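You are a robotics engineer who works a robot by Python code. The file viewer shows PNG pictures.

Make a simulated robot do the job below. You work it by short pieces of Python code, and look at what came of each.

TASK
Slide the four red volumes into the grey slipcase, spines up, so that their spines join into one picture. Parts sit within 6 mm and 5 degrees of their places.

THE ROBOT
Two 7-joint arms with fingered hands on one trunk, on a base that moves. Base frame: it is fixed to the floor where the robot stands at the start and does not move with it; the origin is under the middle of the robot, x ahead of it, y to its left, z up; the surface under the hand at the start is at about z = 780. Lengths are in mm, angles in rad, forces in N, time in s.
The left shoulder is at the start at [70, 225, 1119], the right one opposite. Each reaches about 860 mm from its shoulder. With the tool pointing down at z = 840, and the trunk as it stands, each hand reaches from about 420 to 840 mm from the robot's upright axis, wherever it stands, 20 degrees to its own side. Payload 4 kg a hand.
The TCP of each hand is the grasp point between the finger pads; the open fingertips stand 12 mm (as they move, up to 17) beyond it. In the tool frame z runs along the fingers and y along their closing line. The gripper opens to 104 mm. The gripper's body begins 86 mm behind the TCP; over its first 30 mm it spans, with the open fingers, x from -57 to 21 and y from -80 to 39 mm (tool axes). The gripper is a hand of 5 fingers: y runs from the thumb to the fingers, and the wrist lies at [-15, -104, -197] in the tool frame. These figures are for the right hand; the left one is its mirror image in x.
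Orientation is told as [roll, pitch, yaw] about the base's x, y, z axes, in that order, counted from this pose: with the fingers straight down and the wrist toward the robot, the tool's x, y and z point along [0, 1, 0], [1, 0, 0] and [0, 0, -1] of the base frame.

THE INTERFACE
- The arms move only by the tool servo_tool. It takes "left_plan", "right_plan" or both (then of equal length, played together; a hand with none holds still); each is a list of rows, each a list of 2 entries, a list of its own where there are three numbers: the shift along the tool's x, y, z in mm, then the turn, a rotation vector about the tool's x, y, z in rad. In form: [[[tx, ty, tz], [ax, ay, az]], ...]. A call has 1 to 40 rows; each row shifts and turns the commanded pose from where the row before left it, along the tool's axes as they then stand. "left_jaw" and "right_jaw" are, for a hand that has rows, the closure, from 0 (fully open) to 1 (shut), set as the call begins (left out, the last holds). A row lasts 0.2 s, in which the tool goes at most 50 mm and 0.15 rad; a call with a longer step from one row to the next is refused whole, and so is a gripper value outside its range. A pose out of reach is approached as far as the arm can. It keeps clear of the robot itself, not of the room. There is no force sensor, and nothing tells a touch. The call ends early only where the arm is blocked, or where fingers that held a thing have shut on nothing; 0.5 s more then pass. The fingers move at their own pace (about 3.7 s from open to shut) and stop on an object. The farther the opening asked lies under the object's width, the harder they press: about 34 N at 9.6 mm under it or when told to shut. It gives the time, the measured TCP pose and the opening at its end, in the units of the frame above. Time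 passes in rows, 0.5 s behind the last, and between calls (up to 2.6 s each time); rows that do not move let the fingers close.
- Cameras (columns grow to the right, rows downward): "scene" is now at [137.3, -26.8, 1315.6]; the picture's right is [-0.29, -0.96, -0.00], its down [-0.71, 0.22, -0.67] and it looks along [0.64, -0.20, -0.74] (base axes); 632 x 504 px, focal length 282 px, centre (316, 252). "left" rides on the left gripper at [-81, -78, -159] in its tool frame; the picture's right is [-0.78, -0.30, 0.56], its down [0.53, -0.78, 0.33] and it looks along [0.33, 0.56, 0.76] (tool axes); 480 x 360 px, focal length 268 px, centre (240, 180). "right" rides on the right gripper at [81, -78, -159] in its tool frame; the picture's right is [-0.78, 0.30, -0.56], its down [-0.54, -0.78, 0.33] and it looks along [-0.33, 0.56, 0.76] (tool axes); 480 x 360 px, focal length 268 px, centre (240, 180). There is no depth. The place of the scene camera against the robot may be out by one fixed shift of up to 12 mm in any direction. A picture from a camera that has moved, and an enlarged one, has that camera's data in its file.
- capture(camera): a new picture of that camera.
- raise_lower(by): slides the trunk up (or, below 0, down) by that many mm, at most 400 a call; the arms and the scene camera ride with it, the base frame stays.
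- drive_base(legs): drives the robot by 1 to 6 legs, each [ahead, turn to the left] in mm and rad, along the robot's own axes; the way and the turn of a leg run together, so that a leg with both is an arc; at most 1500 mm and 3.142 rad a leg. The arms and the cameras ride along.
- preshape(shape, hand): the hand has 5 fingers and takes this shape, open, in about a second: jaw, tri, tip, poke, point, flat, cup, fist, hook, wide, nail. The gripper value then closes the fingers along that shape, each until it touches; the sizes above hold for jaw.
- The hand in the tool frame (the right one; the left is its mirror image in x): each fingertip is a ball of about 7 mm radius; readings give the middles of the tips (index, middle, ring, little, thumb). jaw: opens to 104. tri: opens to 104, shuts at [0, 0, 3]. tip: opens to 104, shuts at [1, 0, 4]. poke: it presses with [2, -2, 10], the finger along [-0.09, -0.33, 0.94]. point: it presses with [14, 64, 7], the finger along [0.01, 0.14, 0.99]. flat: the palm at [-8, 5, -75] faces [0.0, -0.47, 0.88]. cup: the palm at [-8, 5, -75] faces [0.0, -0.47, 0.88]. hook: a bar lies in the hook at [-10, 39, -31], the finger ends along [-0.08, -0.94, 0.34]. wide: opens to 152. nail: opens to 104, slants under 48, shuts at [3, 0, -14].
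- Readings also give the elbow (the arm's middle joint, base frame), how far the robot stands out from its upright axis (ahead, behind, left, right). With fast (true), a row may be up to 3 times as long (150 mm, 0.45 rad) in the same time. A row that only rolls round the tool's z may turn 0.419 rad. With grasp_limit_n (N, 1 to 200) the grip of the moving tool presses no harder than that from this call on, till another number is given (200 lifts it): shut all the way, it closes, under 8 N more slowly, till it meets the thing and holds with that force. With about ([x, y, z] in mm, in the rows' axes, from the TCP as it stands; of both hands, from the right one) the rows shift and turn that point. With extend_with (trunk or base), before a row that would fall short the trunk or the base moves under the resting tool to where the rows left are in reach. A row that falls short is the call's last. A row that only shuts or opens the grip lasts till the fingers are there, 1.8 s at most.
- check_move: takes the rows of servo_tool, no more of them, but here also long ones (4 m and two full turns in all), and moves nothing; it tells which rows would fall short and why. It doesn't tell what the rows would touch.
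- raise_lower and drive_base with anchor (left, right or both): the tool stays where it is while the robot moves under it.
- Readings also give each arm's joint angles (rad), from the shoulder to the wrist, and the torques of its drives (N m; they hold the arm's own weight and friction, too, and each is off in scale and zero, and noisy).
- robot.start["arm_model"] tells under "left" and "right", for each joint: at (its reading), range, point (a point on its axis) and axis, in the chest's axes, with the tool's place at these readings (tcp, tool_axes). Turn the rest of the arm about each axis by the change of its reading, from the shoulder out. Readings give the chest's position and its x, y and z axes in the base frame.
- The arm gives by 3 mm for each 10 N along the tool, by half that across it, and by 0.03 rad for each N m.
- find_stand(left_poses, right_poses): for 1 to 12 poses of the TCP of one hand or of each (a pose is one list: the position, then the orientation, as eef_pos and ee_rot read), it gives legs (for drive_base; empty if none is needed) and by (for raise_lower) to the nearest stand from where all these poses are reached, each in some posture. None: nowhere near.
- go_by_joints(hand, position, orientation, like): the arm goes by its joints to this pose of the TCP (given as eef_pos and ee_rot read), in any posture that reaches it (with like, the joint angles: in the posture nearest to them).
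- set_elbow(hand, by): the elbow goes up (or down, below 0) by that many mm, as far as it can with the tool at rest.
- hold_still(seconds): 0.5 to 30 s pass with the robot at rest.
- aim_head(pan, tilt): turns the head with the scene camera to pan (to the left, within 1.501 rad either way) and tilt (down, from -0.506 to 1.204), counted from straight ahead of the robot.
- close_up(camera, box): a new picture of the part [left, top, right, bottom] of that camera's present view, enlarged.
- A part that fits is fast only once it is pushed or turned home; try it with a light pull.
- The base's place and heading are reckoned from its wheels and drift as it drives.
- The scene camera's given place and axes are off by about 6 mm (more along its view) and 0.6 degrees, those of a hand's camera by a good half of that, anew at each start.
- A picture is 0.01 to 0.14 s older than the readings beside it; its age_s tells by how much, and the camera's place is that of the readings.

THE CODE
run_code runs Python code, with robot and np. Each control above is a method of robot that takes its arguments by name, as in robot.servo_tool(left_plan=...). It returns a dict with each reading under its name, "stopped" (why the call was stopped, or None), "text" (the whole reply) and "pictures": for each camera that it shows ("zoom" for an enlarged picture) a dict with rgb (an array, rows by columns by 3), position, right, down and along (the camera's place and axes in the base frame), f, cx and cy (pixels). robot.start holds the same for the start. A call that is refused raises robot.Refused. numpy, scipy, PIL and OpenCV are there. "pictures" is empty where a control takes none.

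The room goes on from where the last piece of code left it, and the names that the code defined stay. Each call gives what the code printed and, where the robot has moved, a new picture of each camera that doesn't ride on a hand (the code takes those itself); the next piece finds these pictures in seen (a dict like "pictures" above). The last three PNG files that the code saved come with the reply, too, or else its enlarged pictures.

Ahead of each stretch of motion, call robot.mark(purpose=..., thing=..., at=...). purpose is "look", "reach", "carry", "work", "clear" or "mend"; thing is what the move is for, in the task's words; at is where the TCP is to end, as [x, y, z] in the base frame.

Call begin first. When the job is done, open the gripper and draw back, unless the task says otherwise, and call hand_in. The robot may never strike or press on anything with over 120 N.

Request:
begin()

```text
The code runs in /workdir/runs/start0.
time_s: 0.0
left_eef_pos: [509.0, 74.2, 1077.4]
left_ee_rot: [0.0, 0.001, -0.001]
left_grip_width: 104.0
left_shape: jaw
left_fingertips: [[-5.5, 57.6, 3.3], [10.3, 59.1, 3.8], [28.3, 59.5, 0.2], [43.0, 57.7, -19.3], [-0.3, -59.4, 2.4]]
left_joint angles: [1.478, 0.428, -0.939, 1.953, 1.0, -2.011, 1.176]
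left_joint torques: [14.23, -0.16, 6.54, -0.31, -0.66, 0.43, -0.08]
left_elbow: [377.2, 347.9, 1102.3]
right_eef_pos: [455.6, -405.6, 1103.2]
right_ee_rot: [0.0, 0.0, 0.002]
right_grip_width: 103.9
right_shape: jaw
right_fingertips: [[5.3, 57.6, 3.4], [-10.3, 58.6, 3.7], [-27.5, 59.4, -0.7], [-42.6, 56.7, -19.3], [-0.1, -59.5, 1.9]]
right_joint angles: [0.187, 1.946, 0.148, 1.965, 1.773, -1.141, 0.466]
right_joint torques: [5.88, 12.91, 7.14, -3.2, -0.37, 1.15, 0.15]
right_elbow: [65.8, -530.7, 1243.1]
trunk travel left (down, up): [-614.0, 326.0]
robot x, y, heading: [-6.5, -1.6, 0.002]
stands out: [584.0, 270.0, 421.0, 607.0]
chest position: [0.1, -0.4, 1118.3]
chest axes: [[1.0, 0.0, -0.0002], [0.0, 1.0, 0.0001], [0.0002, -0.0001, 1.0]]
head pan, tilt: [-0.297, 0.833]
at 0 s; pictures: scene
```

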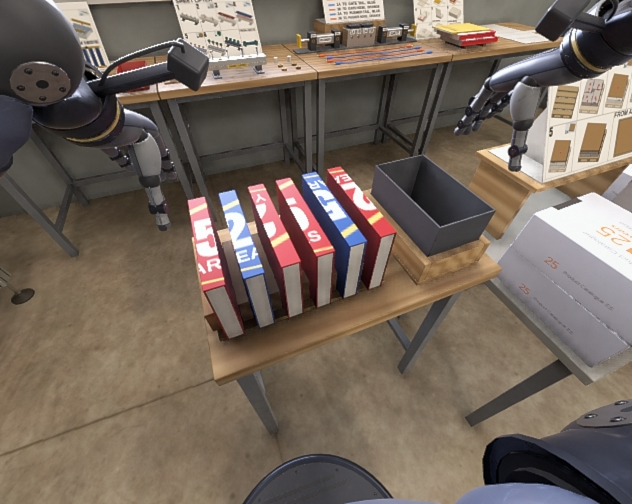

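```python
import json
print(robot.start.keys())
p=robot.start['pictures']['scene']
print({k:v for k,v in p.items() if k!='rgb'})
print(robot.start['arm_model'])
z1=robot.close_up(camera='scene',box=[170,150,410,350])
z2=robot.close_up(camera='scene',box=[350,135,520,300])
print({k:v for k,v in z1['pictures']['zoom'].items() if k!='rgb'}, z1['pictures']['zoom']['rgb'].shape)
```

```text
dict_keys(['stopped', 'text', 'time_s', 'left_eef_pos', 'left_ee_rot', 'left_grip_width', 'left_shape', 'left_fingertips', 'left_joint angles', 'left_joint torques', 'left_elbow', 'right_eef_pos', 'right_ee_rot', 'right_grip_width', 'right_shape', 'right_fingertips', 'right_joint angles', 'right_joint torques', 'right_elbow', 'trunk travel left (down, up)', 'robot x, y, heading', 'stands out', 'chest position', 'chest axes', 'head pan, tilt', 'pictures', 'arm_model'])
{'position': array([ 137.3,  -26.8, 1315.6]), 'right': array([-2.921e-01, -9.564e-01, -1.000e-04]), 'down': array([-0.7076,  0.2161, -0.6727]), 'along': array([ 0.6434, -0.1964, -0.7399]), 'f': 282.5, 'cx': 316.0, 'cy': 252.0, 'age_s': 0.054}
{'left': {'at': [1.47899, 0.42708, -0.93881, 1.95267, 1.00025, -2.0101, 1.17705], 'range': [[-1.15192, 2.96706], [-0.40143, 2.56563], [-2.56563, 2.56563], [0.03491, 2.51327], [-2.86234, 2.86234], [-2.00713, 2.00713], [-3.00197, 3.00197]], 'point': [[69.8, 155.1, 0.1], [69.8, 225.1, 0.0], [159.6, 266.1, -8.2], [376.7, 347.1, -16.3], [398.5, 266.4, 40.7], [403.0, 90.3, 156.4], [436.1, 90.3, 112.5]], 'axis': [[0.0, -1.0, 0.0001], [0.0916, 0.0001, 0.9958], [-0.9064, -0.4142, 0.0834], [0.1698, -0.5378, -0.8258], [-0.0213, 0.8357, -0.5487], [-0.7375, -0.3837, -0.5558], [-0.6019, 0.0001, 0.7986]], 'slides': [False, False, False, False, False, False, False], 'tcp': [507.4, 75.2, -40.8], 'tool_axes':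 [[0.0, 1.0, -0.0001], [1.0, 0.0, 0.0001], [0.0001, -0.0001, -1.0]]}, 'right': {'at': [0.18623, 1.94622, 0.14923, 1.96594, 1.77291, -1.14057, 0.46548], 'range': [[-1.15192, 2.96706], [-0.40143, 2.56563], [-2.56563, 2.56563], [0.03491, 2.51327], [-2.86234, 2.86234], [-2.00713, 2.00713], [-3.00197, 3.00197]], 'point': [[69.8, -154.9, 0.1], [69.8, -224.9, 0.1], [63.1, -317.0, 35.8], [66.3, -530.8, 125.4], [161.6, -507.0, 150.0], [351.2, -420.9, 182.8], [384.3, -420.9, 138.9]], 'axis': [[0.0, -1.0, 0.0001], [-0.9827, 0.0, -0.1853], [-0.0679, -0.9303, 0.3604], [-0.3166, 0.3627, 0.8765], [0.8994, 0.4085, 0.1558], [0.3589, -0.8934, 0.2703], [0.602, 0.0002, -0.7985]], 'slides': [False, False, False, False, False, False, False], 'tcp': [455.6, -405.9, -14.4], 'tool_axes': [[-0.0006, 1.0, -0.0001], [1.0, 0.0006, 0.0002], [0.0002, -0.0001, -1.0]]}}
{'position': array([ 137.3,  -26.8, 1315.6]), 'right': array([-2.921e-01, -9.564e-01, -1.000e-04]), 'down': array([-0.7076,  0.2161, -0.6727]), 'along': array([ 0.6434, -0.1964, -0.7399]), 'f': 711.9, 'cx': 381.5, 'cy': 257.0, 'age_s': 0.054} (504, 632, 3)
at 0 s; pictures: 002_zoom.png, 003_zoom.png
```

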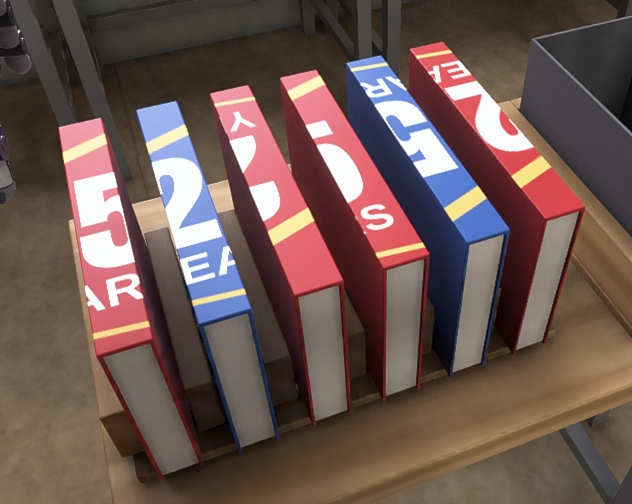

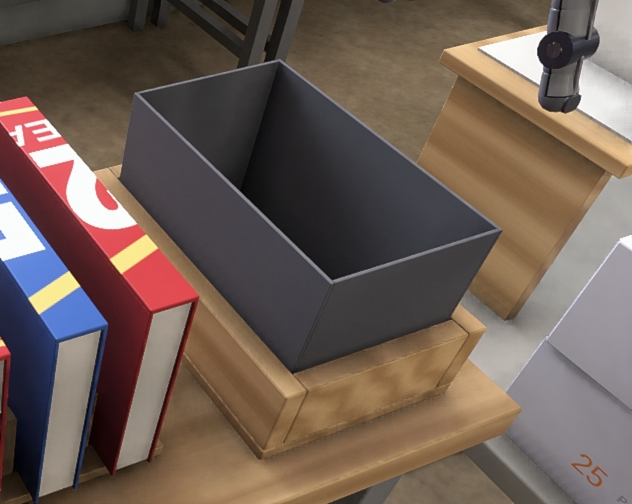

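```python
from PIL import Image
import cv2
def save(p,name,scale=1):
    im=Image.fromarray(p['rgb'] if isinstance(p,dict) else p)
    if scale!=1: im=im.resize((int(im.width*scale),int(im.height*scale)),Image.LANCZOS)
    im.save(name)
L0=robot.capture(camera='left')['pictures']['left']
R0=robot.capture(camera='right')['pictures']['right']
S0=robot.capture(camera='scene')['pictures']['scene']
save(L0,'L0.png',2);save(R0,'R0.png',2);save(S0,'S0.png',2)
```

```text
at 0 s; pictures: L0.png, R0.png, S0.png
```

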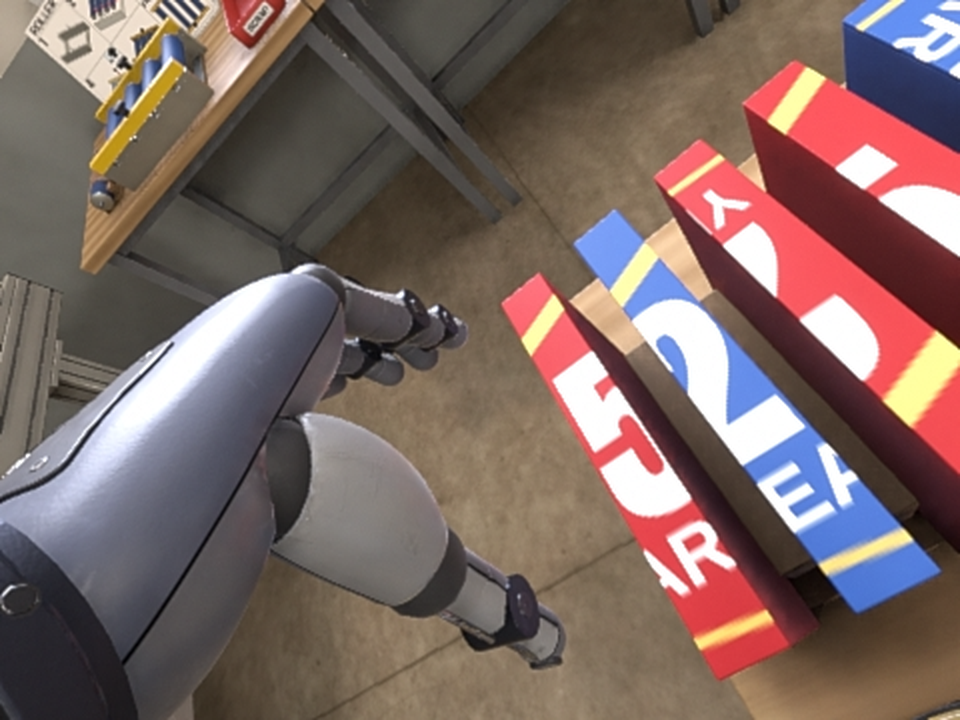

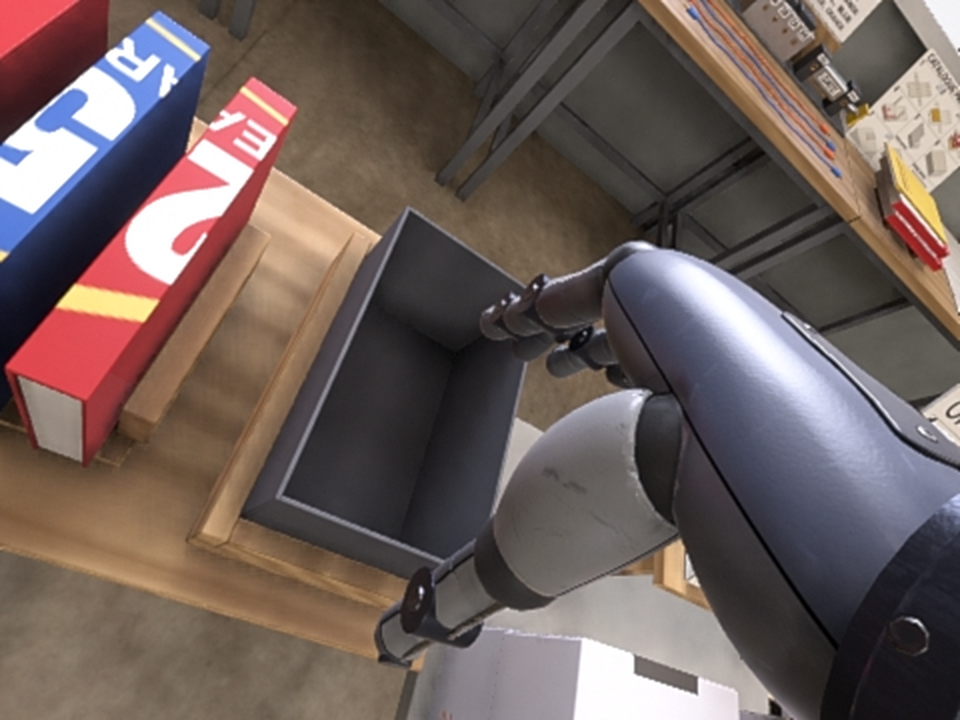

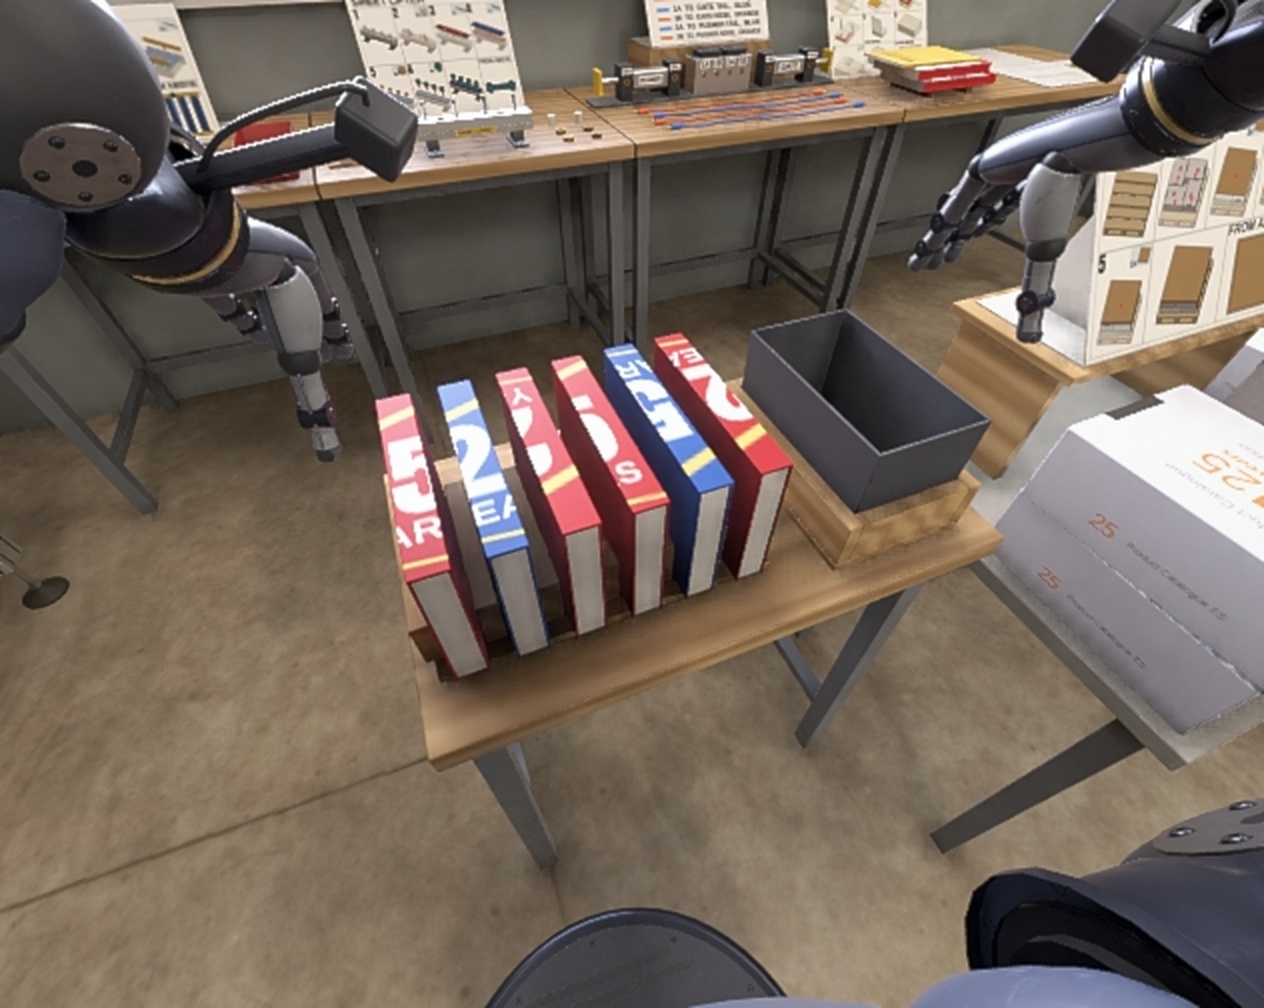

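```python
Z={}
def zoom(name,cam,box,scale=2):
    p=robot.close_up(camera=cam,box=box)['pictures']['zoom']
    Z[name]=p
    save(p,name+'.png',scale)
    return p
zoom('sA','scene',[180,170,300,350])
zoom('sB','scene',[265,160,405,320])
zoom('sC','scene',[365,145,505,295])
for k in Z: print(k,Z[k]['f'],Z[k]['cx'],Z[k]['cy'],Z[k]['rgb'].shape)
```

```text
sA 791.0 528.8 229.6 (504, 632, 3)
sB 889.8 256.1 289.8 (504, 632, 3)
sC 949.1 -83.8 359.5 (504, 632, 3)
at 0 s; pictures: sA.png, sB.png, sC.png
```

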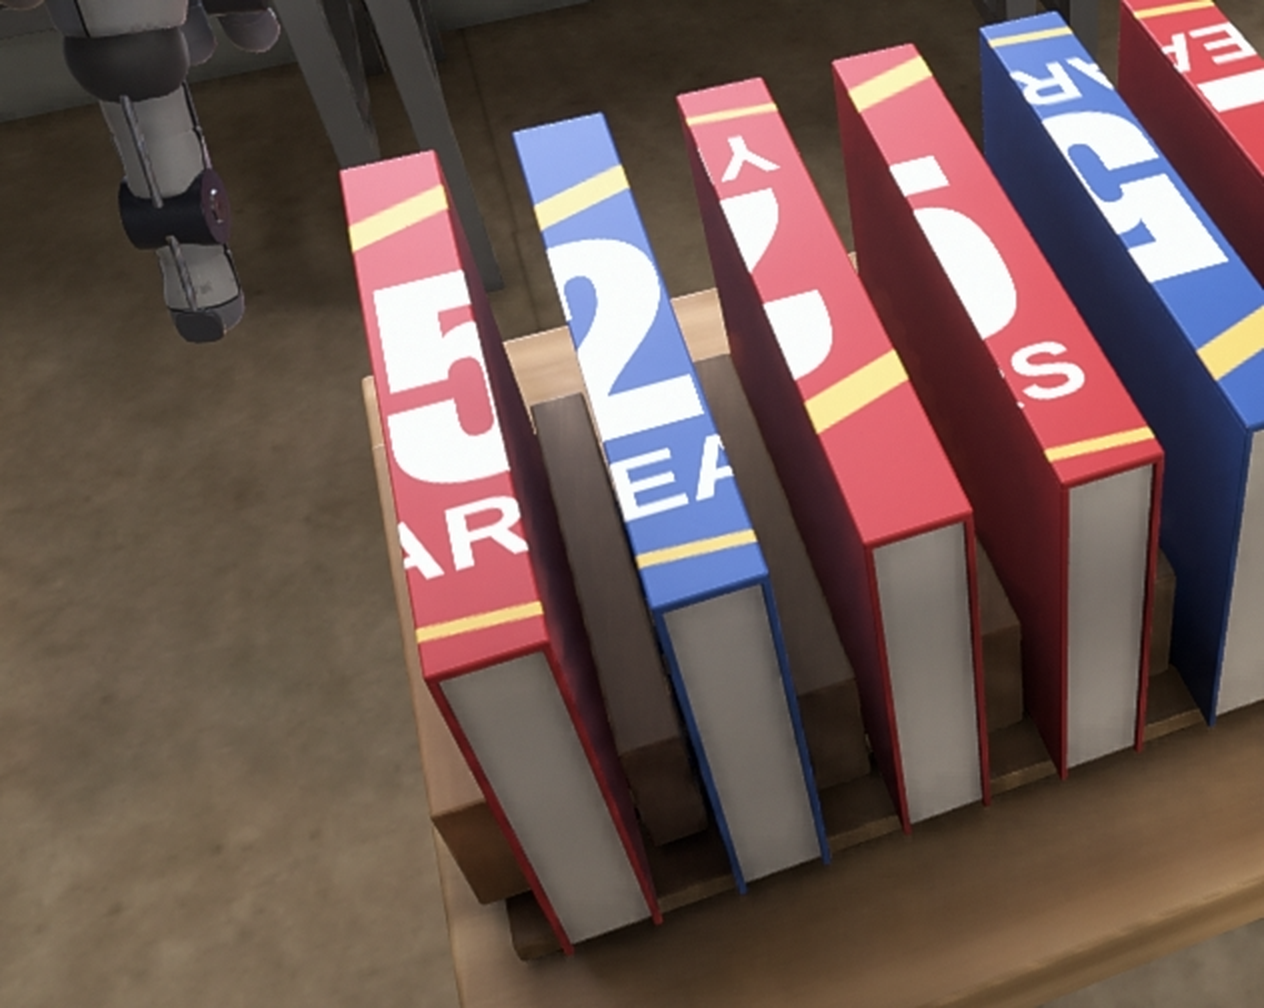

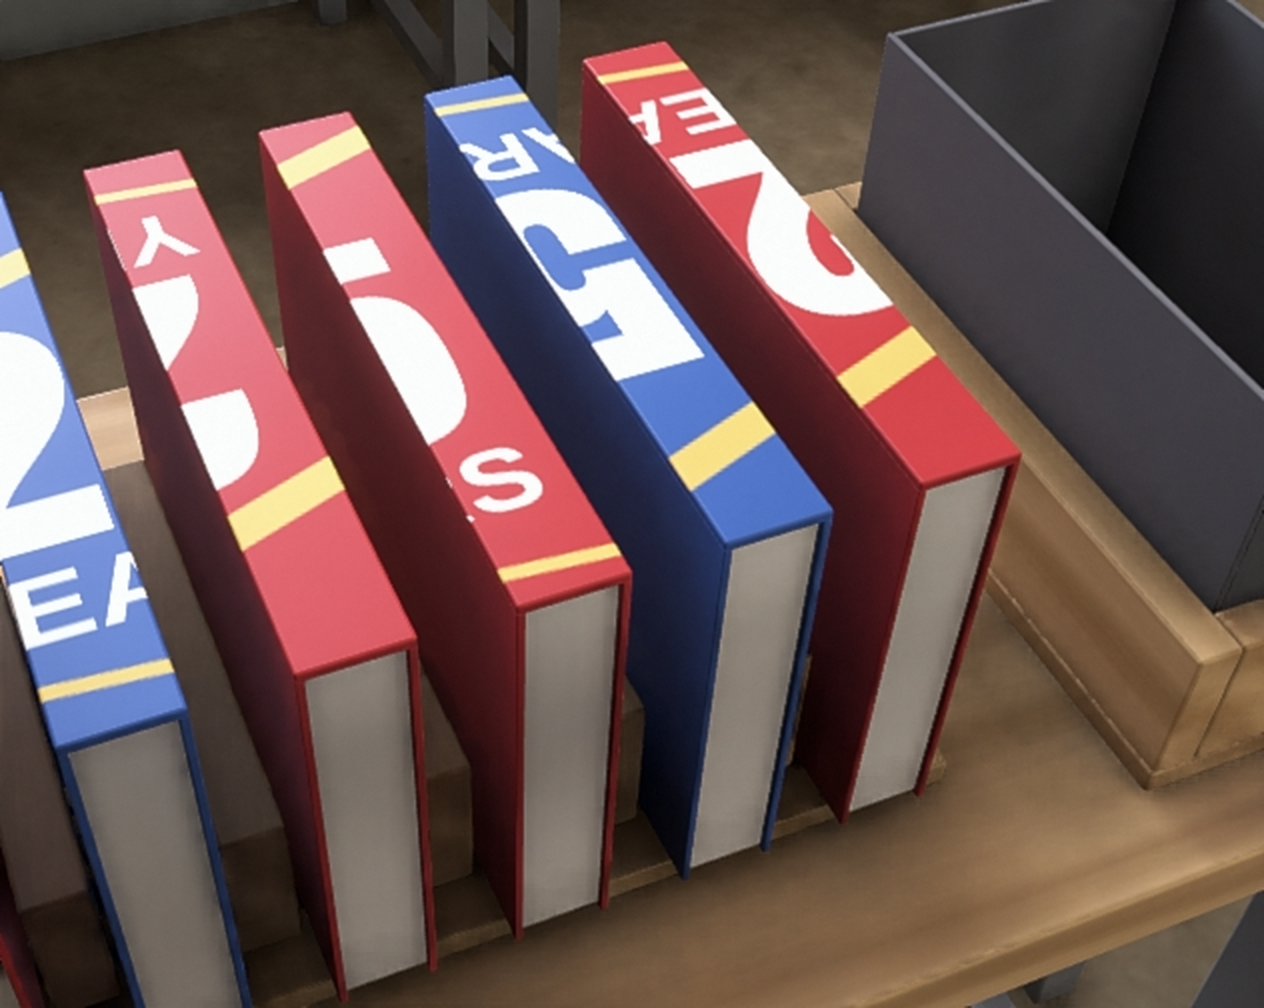

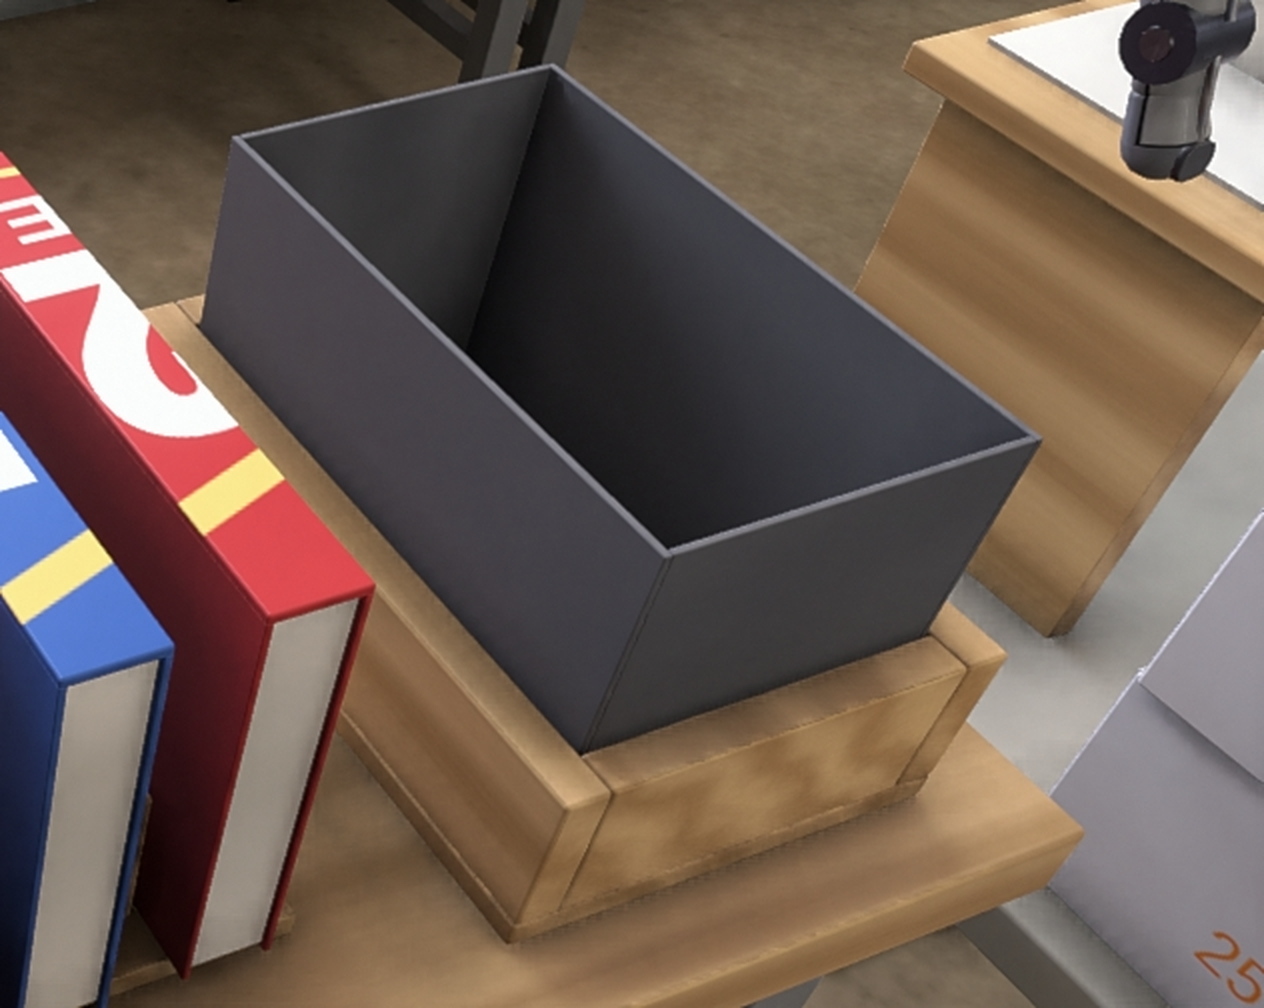

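```python
zoom('lA','left',[235,20,480,200],2.5)
zoom('lB','left',[245,175,480,355],2.5)
zoom('rA','right',[0,0,280,245],2.5)
for k in Z: print(k,Z[k]['f'],Z[k]['cx'],Z[k]['cy'],Z[k]['rgb'].shape,Z[k]['position'])
```

```text
sA 791.0 528.8 229.6 (504, 632, 3) [ 137.3  -26.8 1315.6]
sB 889.8 256.1 289.8 (504, 632, 3) [ 137.3  -26.8 1315.6]
sC 949.1 -83.8 359.5 (504, 632, 3) [ 137.3  -26.8 1315.6]
lA 524.5 9.8 317.1 (360, 480, 3) [ 429.3   -5.5 1236.5]
lB 535.4 0.0 10.0 (360, 480, 3) [ 429.3   -5.5 1236.5]
rA 393.4 352.7 264.5 (360, 480, 3) [ 378.7 -323.6 1261.6]
at 0 s; pictures: lA.png, lB.png, rA.png
```

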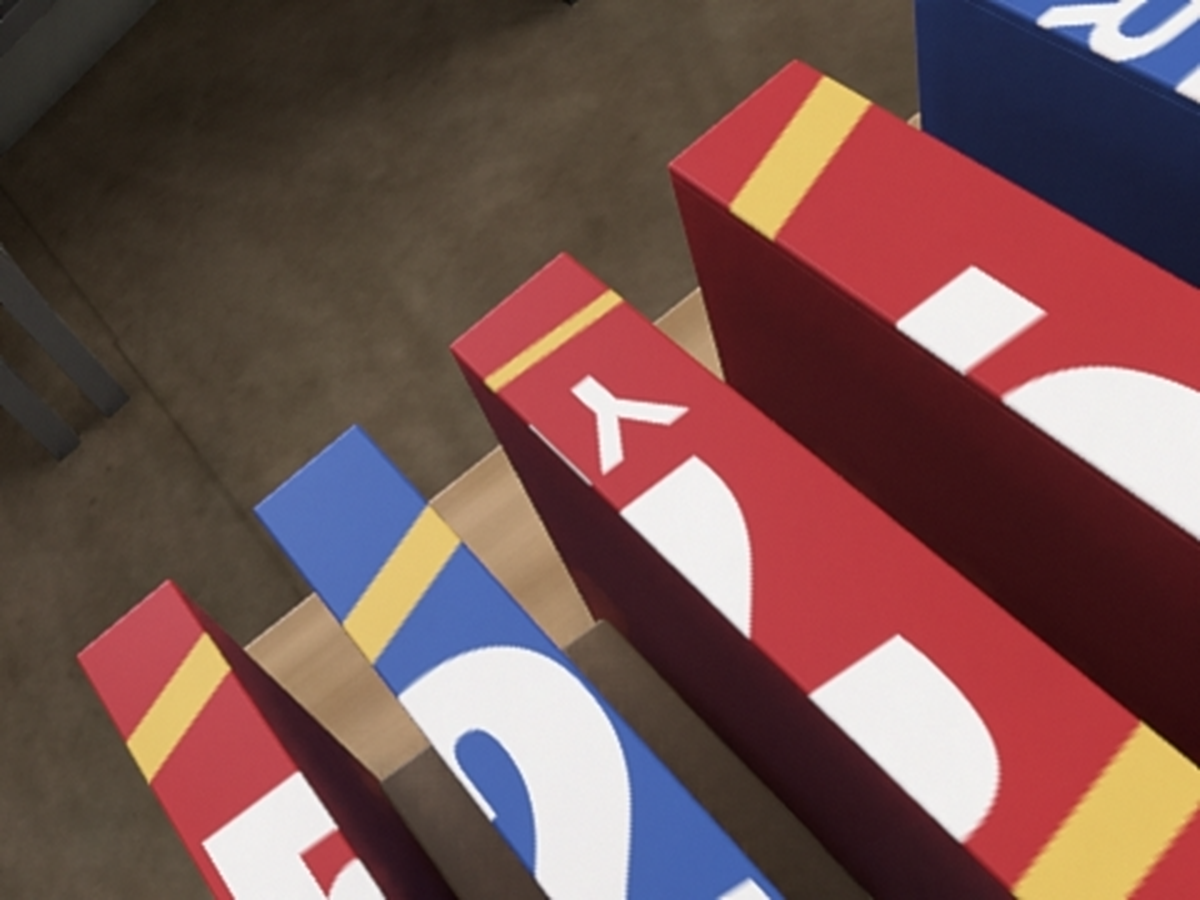

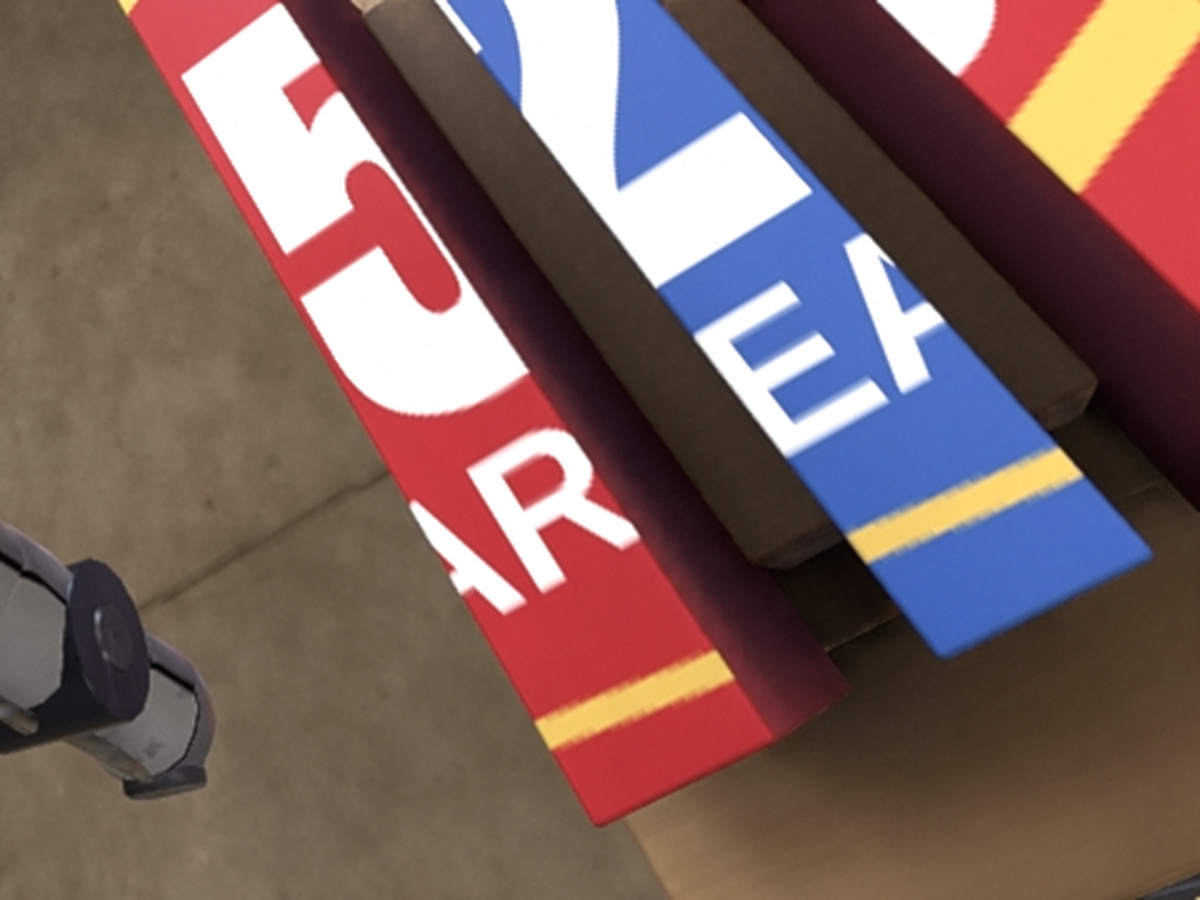

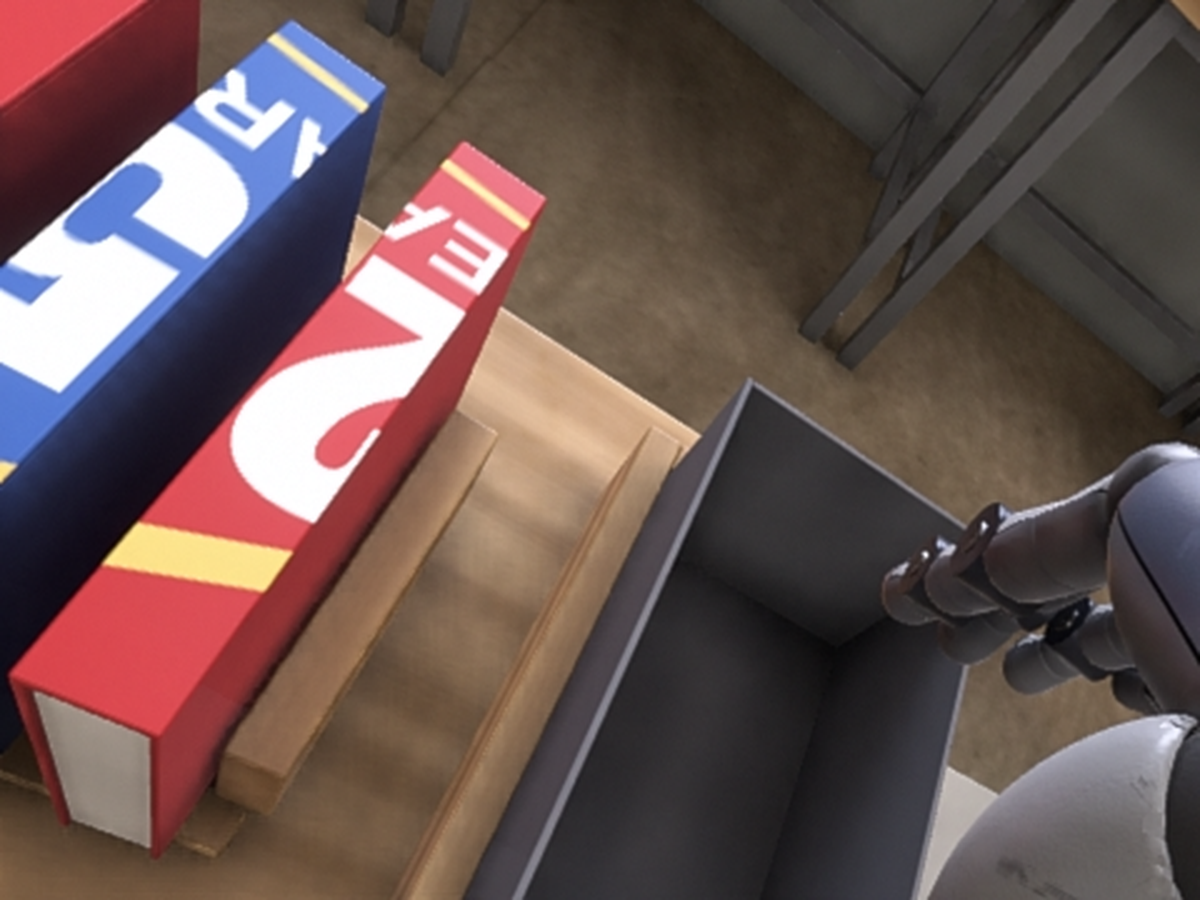

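```python
zoom('rB','right',[80,90,290,310],2.5)
```

```text
at 0 s; pictures: rB.png
```

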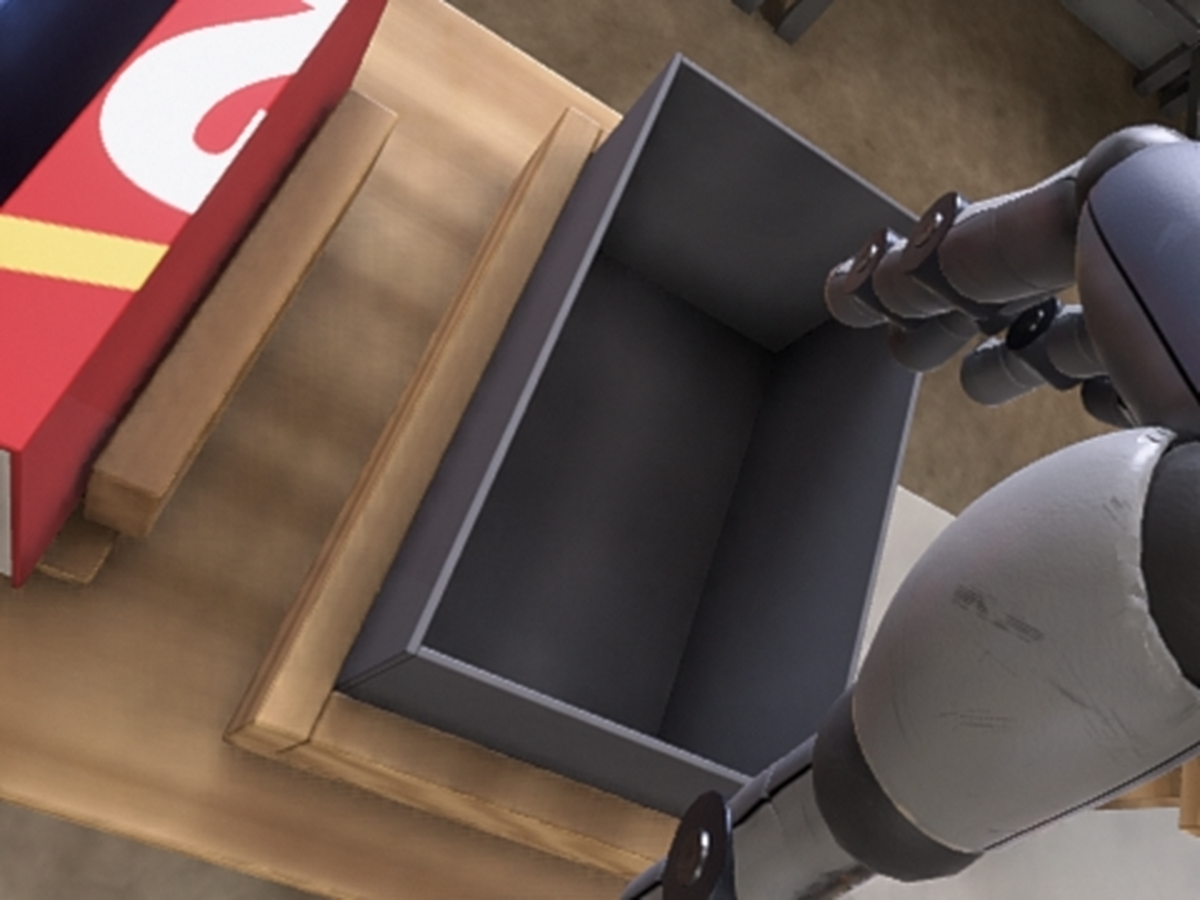

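```python
from scipy.optimize import least_squares
from scipy.spatial.transform import Rotation as Rot
np.set_printoptions(precision=3,suppress=True,linewidth=160)
def camR(p):
    M=np.array([p['right'],p['down'],p['along']],float).T
    u,s,vt=np.linalg.svd(M); return u@vt
def proj(p,X,d=np.zeros(6)):
    R0_=camR(p); R=R0_@Rot.from_rotvec(d[3:]).as_matrix(); c=np.array(p['position'])+R0_@d[:3]
    q=(np.atleast_2d(X)-c)@R
    return np.stack([p['cx']+p['f']*q[:,0]/q[:,2],p['cy']+p['f']*q[:,1]/q[:,2]],1)
def ray(p,uv,d=np.zeros(6)):
    R0_=camR(p); R=R0_@Rot.from_rotvec(d[3:]).as_matrix(); c=np.array(p['position'])+R0_@d[:3]
    v=R@np.array([(uv[0]-p['cx'])/p['f'],(uv[1]-p['cy'])/p['f'],1]); return c,v/np.linalg.norm(v)
def onz(p,uv,z,d=np.zeros(6)):
    c,v=ray(p,uv,d); return c+v*(z-c[2])/v[2]
obs=[]
def add(img,sc,obj,**k):
    for n,uv in k.items(): obs.append((img,obj,n,np.array(uv)/sc))
add('sA',2,0,FL=(341,171),FR=(434,151),NL=(425,678),NR=(549,641),bNL=(568,955),bNR=(662,922))
add('sA',2,1,FL=(513,133),FR=(602,113),NL=(652,608),NR=(767,573),bNL=(741,894),bNR=(830,862))
add('sA',2,2,FL=(677,96),FR=(762,78),NL=(865,543),NR=(971,511),bNL=(905,832),bNR=(991,803))
add('sA',2,3,FL=(833,61),FR=(913,43),NL=(1061,484),NR=(1162,454),bNL=(1061,778),bNR=(1143,749))
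add('sB',2,2,FL=(84,171),FR=(179,150),NL=(295,674),NR=(416,638),bNL=(341,1002),bNR=(437,968))
add('sB',2,3,FL=(259,132),FR=(349,112),NL=(517,607),NR=(630,573),bNL=(516,939),bNR=(608,906))
add('sB',2,4,FL=(425,95),FR=(511,75),NL=(724,545),NR=(831,512),bNL=(683,879),bNR=(769,849))
add('sB',2,5,FL=(584,60),FR=(666,41),NL=(919,486),NR=(1019,455),bNL=(841,823),bNR=(922,794))
add('sC',2,'c',FL=(233,137),FR=(553,64),NR=(1042,439),NL=(667,557))
add('sC',2,5,NL=(267,619),NR=(375,586),bNL=(183,980),bNR=(270,948))
add('lA',2.5,0,FL=(78,657),FR=(169,579));add('lA',2.5,1,FL=(254,509),FR=(357,423));add('lA',2.5,2,FL=(451,346),FR=(563,252));add('lA',2.5,3,FL=(669,165),FR=(796,59))
add('lB',2.5,0,NL=(597,827),NR=(775,739),bNR=(851,690));add('lB',2.5,1,NL=(944,659),NR=(1153,555))
add('rA',2.5,4,FL=(292,20),FR=(385,87));add('rA',2.5,5,FL=(465,141),FR=(546,198),NL=(10,676),NR=(160,735),bNL=(64,826),bNR=(157,858));add('rA',2.5,'c',FL=(750,378))
add('rB',2.5,'c',FL=(679,53),NL=(409,651),iFR=(776,352))
def corner(cx,cy,yaw,L,T,zt,H,n):
    sx=1 if 'F' in n else -1; sy=1 if 'L' in n else -1
    a,b=sx*L/2,sy*T/2
    if n[0]=='i': a-=sx*2.5;b-=sy*2.5
    return np.array([cx+a*np.cos(yaw)-b*np.sin(yaw),cy+a*np.sin(yaw)+b*np.cos(yaw),zt-(H if n[0] in 'bi' else 0)])
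def unpack(x):
    return dict(s=x[0:6],l=x[6:12],r=x[12:18]),x[18:22],x[22:40].reshape(6,3),x[40:47]
def res(x):
    D,B,P,C=unpack(x); r=[]
    for img,obj,n,uv in obs:
        X=corner(*C,n) if obj=='c' else corner(*P[obj],*B,n)
        r+=list((proj(Z[img],X,D[img[0]])[0]-uv)/0.6)
    r+=list(D['s'][:3]/6)+list(D['s'][3:]/0.008)
    for k in 'lr': r+=list(D[k][:3]/2.5)+list(D[k][3:]/0.005)
    return np.array(r)
x0=np.r_[np.zeros(18),220,30,940,150,np.array([[520,30-60*i,0] for i in range(6)]).ravel(),520,-400,0,230,130,910,130]
sol=least_squares(res,x0,x_scale='jac')
D,B,P,C=unpack(sol.x)
print(D);print('L,T,ztop,H',B);print(P);print('case',C);print(np.sqrt(np.mean(sol.fun**2)))
cov=np.linalg.inv(sol.jac.T@sol.jac);print(np.sqrt(np.diag(cov))[18:])
```

```text
{'s': array([-0.325, -1.291, -1.484,  0.002,  0.001,  0.004]), 'l': array([-0.828, -0.729, -0.91 , -0.002, -0.   ,  0.001]), 'r': array([-1.06 ,  0.822,  1.149,  0.005,  0.   ,  0.002])}
L,T,ztop,H [238.914  33.037 963.953 167.361]
[[ 540.268   58.641    0.087]
 [ 545.521   -2.91     0.085]
 [ 550.994  -64.54     0.085]
 [ 556.177 -126.039    0.083]
 [ 561.279 -187.278    0.084]
 [ 566.426 -248.79     0.082]]
case [ 582.071 -437.058    0.084  246.931  142.043  942.373  142.907]
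0.5497794245773108
[2.396 0.338 3.375 1.696 2.438 2.759 0.003 2.429 2.331 0.003 2.444 2.014 0.003 2.469 1.847 0.003 2.513 1.874 0.003 2.566 2.077 0.003 2.846 3.429 0.003 2.535
 1.524 3.628 2.113]
at 0 s; pictures: none, as the robot has not moved
```

```python
AM=robot.start['arm_model']
RN=np.array([[0,1,0],[1,0,0],[0,0,-1]],float).T
def Rof(rpy): return Rot.from_euler('xyz',rpy).as_matrix()@RN
def rpyof(R): return Rot.from_matrix(R@RN.T).as_euler('xyz')
def fk(q,h='right'):
    m=AM[h]; R=np.eye(3); t=np.zeros(3); pts=[]
    for i in range(7):
        a=np.array(m['axis'][i]);a=a/np.linalg.norm(a); p=np.array(m['point'][i])
        pts.append(R@p+t)
        Ri=Rot.from_rotvec(a*(q[i]-m['at'][i])).as_matrix()
        t=R@(p-Ri@p)+t; R=R@Ri
    return R@np.array(m['tcp'])+t, R@np.array(m['tool_axes']).T, np.array(pts)
def ik(pos,R,q0,chest,h='right',w=1.0):
    rg=np.array(AM[h]['range']); mid=rg.mean(1); half=(rg[:,1]-rg[:,0])/2
    def f(q):
        p,Rq,_=fk(q,h)
        return np.r_[p+chest-pos,300*Rot.from_matrix(Rq@R.T).as_rotvec(),w*((q-mid)/half)**3,0.2*(q-q0)]
    s=least_squares(f,np.clip(q0,rg[:,0]+1e-3,rg[:,1]-1e-3),bounds=(rg[:,0],rg[:,1]))
    return s.x,np.linalg.norm(s.fun[:6]),np.minimum(s.x-rg[:,0],rg[:,1]-s.x).min()
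yaw0=0.084
ey=np.array([-np.sin(yaw0),np.cos(yaw0),0]);ex=np.array([np.cos(yaw0),np.sin(yaw0),0])
slots=[np.r_[C[:2],0]+ey*(51-34*i) for i in range(4)]
q00=np.array(AM['right']['at'])
for up in (100,200):
  print('up',up)
  for name,xy in [('Y',P[2][:2]),('EA',P[5][:2]),('AR',P[0][:2]),('S',P[3][:2])]+[('s%d'%(i+1),slots[i][:2]) for i in range(4)]:
    for sg in (1,-1):
        o=''
        for z in (955,1140):
            ch=np.array([0,0,1118+up])
            q,e,m=ik(np.r_[xy,z],Rof([0,0,yaw0+sg*np.pi/2]),q00,ch)
            o+=' | %s e%.0f m%.2f'%(np.round(q,1),e,m)
        print(name,sg,o)
print(ray(L0,(10,150)),ray(L0,(50,185)))
```

```text
up 100
Y 1  | [-1.2  2.6  0.8  1.7  2.7 -0.6 -1.3] e51 m0.00 | [-1.2  2.6  1.3  1.4  2.4 -1.1 -1. ] e13 m0.00
Y -1  | [-1.2  2.6  1.   1.9  1.5 -1.5  2.7] e153 m0.00 | [-1.2  2.6  1.4  1.8  1.6 -1.9  2.6] e128 m0.00
EA 1  | [-1.2  2.5  0.6  1.3  2.9 -1.  -1.7] e12 m0.00 | [-1.1  2.4  1.   1.2  2.6 -1.4 -1.4] e0 m0.10
EA -1  | [-1.2  2.6  0.8  1.7  1.5 -1.5  2.5] e43 m0.00 | [-1.1  2.6  1.3  1.5  1.5 -2.   2.3] e8 m0.00
AR 1  | [-1.2  2.6  0.9  1.8  2.4 -0.5 -1. ] e123 m0.00 | [-1.2  2.6  1.3  1.7  2.3 -0.9 -0.7] e85 m0.00
AR -1  | [-1.2  2.6  1.1  2.   1.6 -1.4  2.8] e238 m0.00 | [-1.2  2.6  1.5  1.9  1.7 -1.8  2.7] e218 m0.00
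S 1  | [-1.2  2.6  0.7  1.5  2.8 -0.7 -1.5] e25 m0.00 | [-1.1  2.5  1.2  1.4  2.5 -1.2 -1.1] e0 m0.05
S -1  | [-1.2  2.6  1.   1.9  1.5 -1.5  2.7] e113 m0.00 | [-1.2  2.6  1.4  1.7  1.6 -2.   2.5] e85 m0.00
s1 1  | [ 1.2  0.8 -1.1  0.9  1.9 -1.7 -1.6] e0 m0.35 | [-1.1  2.4  1.   0.8  2.6 -1.7 -1.7] e0 m0.03
s1 -1  | [-1.1  2.5  0.7  1.5  1.5 -1.4  2.3] e0 m0.01 | [-0.8  2.5  0.7  1.5  1.6 -1.6  2. ] e0 m0.08
s2 1  | [ 1.3  0.8 -1.1  0.7  1.9 -1.7 -1.8] e0 m0.29 | [-1.2  2.4  0.9  0.6  2.7 -1.8 -1.8] e0 m0.00
s2 -1  | [-1.1  2.5  0.6  1.5  1.4 -1.3  2.2] e0 m0.03 | [-0.8  2.4  0.7  1.4  1.6 -1.6  2. ] e0 m0.12
s3 1  | [ 1.3  0.7 -1.1  0.4  1.8 -1.8 -1.9] e0 m0.20 | [-1.2  2.5  0.7  0.4  2.9 -1.9 -1.9] e8 m0.00
s3 -1  | [-1.1  2.4  0.6  1.4  1.4 -1.3  2.2] e0 m0.04 | [-0.8  2.4  0.7  1.4  1.6 -1.6  1.9] e0 m0.15
s4 1  | [ 1.4  0.6 -0.8  0.1  1.4 -1.9 -2.1] e12 m0.09 | [-1.2  2.4  0.6  0.4  2.9 -1.9 -2. ] e24 m0.00
s4 -1  | [-1.1  2.4  0.5  1.4  1.5 -1.2  2.1] e0 m0.04 | [-0.8  2.4  0.6  1.3  1.6 -1.5  1.8] e0 m0.18
up 200
Y 1  | [ 1.   0.5 -1.1  1.3  1.5 -1.2 -1. ] e0 m0.76 | [-1.2  2.6  1.   1.6  2.5 -0.9 -1.1] e23 m0.00
Y -1  | [-1.2  2.6  0.8  2.   1.5 -1.2  2.8] e190 m0.00 | [-1.2  2.6  1.2  1.9  1.6 -1.7  2.7] e134 m0.00
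EA 1  | [ 1.   0.7 -1.   1.1  1.7 -1.4 -1.4] e0 m0.60 | [-1.2  2.4  0.9  1.3  2.6 -1.2 -1.5] e0 m0.00
EA -1  | [ 1.3  0.5 -1.7  1.4  1.  -1.8  2.5] e0 m0.24 | [-1.2  2.6  1.1  1.6  1.5 -1.7  2.4] e17 m0.00
AR 1  | [-1.2  2.6  0.7  1.9  2.6 -0.3 -1.2] e171 m0.00 | [-1.2  2.6  1.1  1.8  2.4 -0.6 -0.9] e97 m0.00
AR -1  | [-1.2  2.6  0.9  2.   1.5 -1.2  2.8] e270 m0.00 | [-1.2  2.6  1.3  2.   1.6 -1.6  2.8] e222 m0.00
S 1  | [ 0.9  0.6 -1.   1.3  1.6 -1.3 -1.2] e0 m0.71 | [-1.2  2.5  0.9  1.4  2.6 -1.  -1.3] e0 m0.00
S -1  | [-1.2  2.6  0.8  1.9  1.4 -1.2  2.7] e153 m0.00 | [-1.2  2.6  1.2  1.8  1.5 -1.7  2.6] e92 m0.00
s1 1  | [ 1.1  0.7 -1.   0.7  1.8 -1.6 -1.8] e0 m0.42 | [-1.2  2.4  0.7  0.9  2.8 -1.5 -1.9] e0 m0.00
s1 -1  | [ 1.2  0.8 -1.5  1.4  0.8 -1.7  2.1] e0 m0.31 | [-1.   2.5  0.7  1.5  1.5 -1.5  2.2] e0 m0.09
s2 1  | [ 1.1  0.7 -0.9  0.4  1.7 -1.7 -2. ] e0 m0.34 | [-1.2  2.4  0.6  0.8  2.9 -1.5 -1.9] e9 m0.00
s2 -1  | [ 1.1  0.8 -1.4  1.4  0.7 -1.7  2.1] e0 m0.34 | [-1.   2.4  0.6  1.5  1.5 -1.4  2.1] e0 m0.13
s3 1  | [ 1.2  0.6 -0.7  0.1  1.4 -1.7 -2.2] e9 m0.09 | [-1.2  2.3  0.6  0.8  2.9 -1.6 -2. ] e20 m0.00
s3 -1  | [ 1.1  0.9 -1.3  1.3  0.7 -1.6  2. ] e0 m0.38 | [-1.   2.4  0.6  1.4  1.5 -1.4  2. ] e0 m0.16
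s4 1  | [ 1.2  0.6 -0.6  0.1  1.3 -1.7 -2.2] e26 m0.09 | [-1.2  2.3  0.6  0.7  2.9 -1.6 -2. ] e33 m0.00
s4 -1  | [ 1.   0.9 -1.2  1.2  0.6 -1.6  1.9] e0 m0.42 | [-0.9  2.4  0.6  1.4  1.5 -1.4  2. ] e0 m0.19
(array([ 429.3,   -5.5, 1236.5]), array([ 0.678,  0.712, -0.185])) (array([ 429.3,   -5.5, 1236.5]), array([ 0.613,  0.73 , -0.303]))
at 0 s; pictures: none, as the robot has not moved
```

```python
a=robot.close_up(camera='right',box=[115,222,195,282])['pictures']['zoom'];Z['rC']=a;save(a,'rC.png',2.5)
a=robot.close_up(camera='right',box=[170,90,250,150])['pictures']['zoom'];Z['rD']=a;save(a,'rD.png',2.5)
a=robot.close_up(camera='scene',box=[430,0,632,180])['pictures']['zoom'];save(a,'hand.png',2)
```

```text
at 0 s; pictures: rC.png, rD.png, hand.png
```

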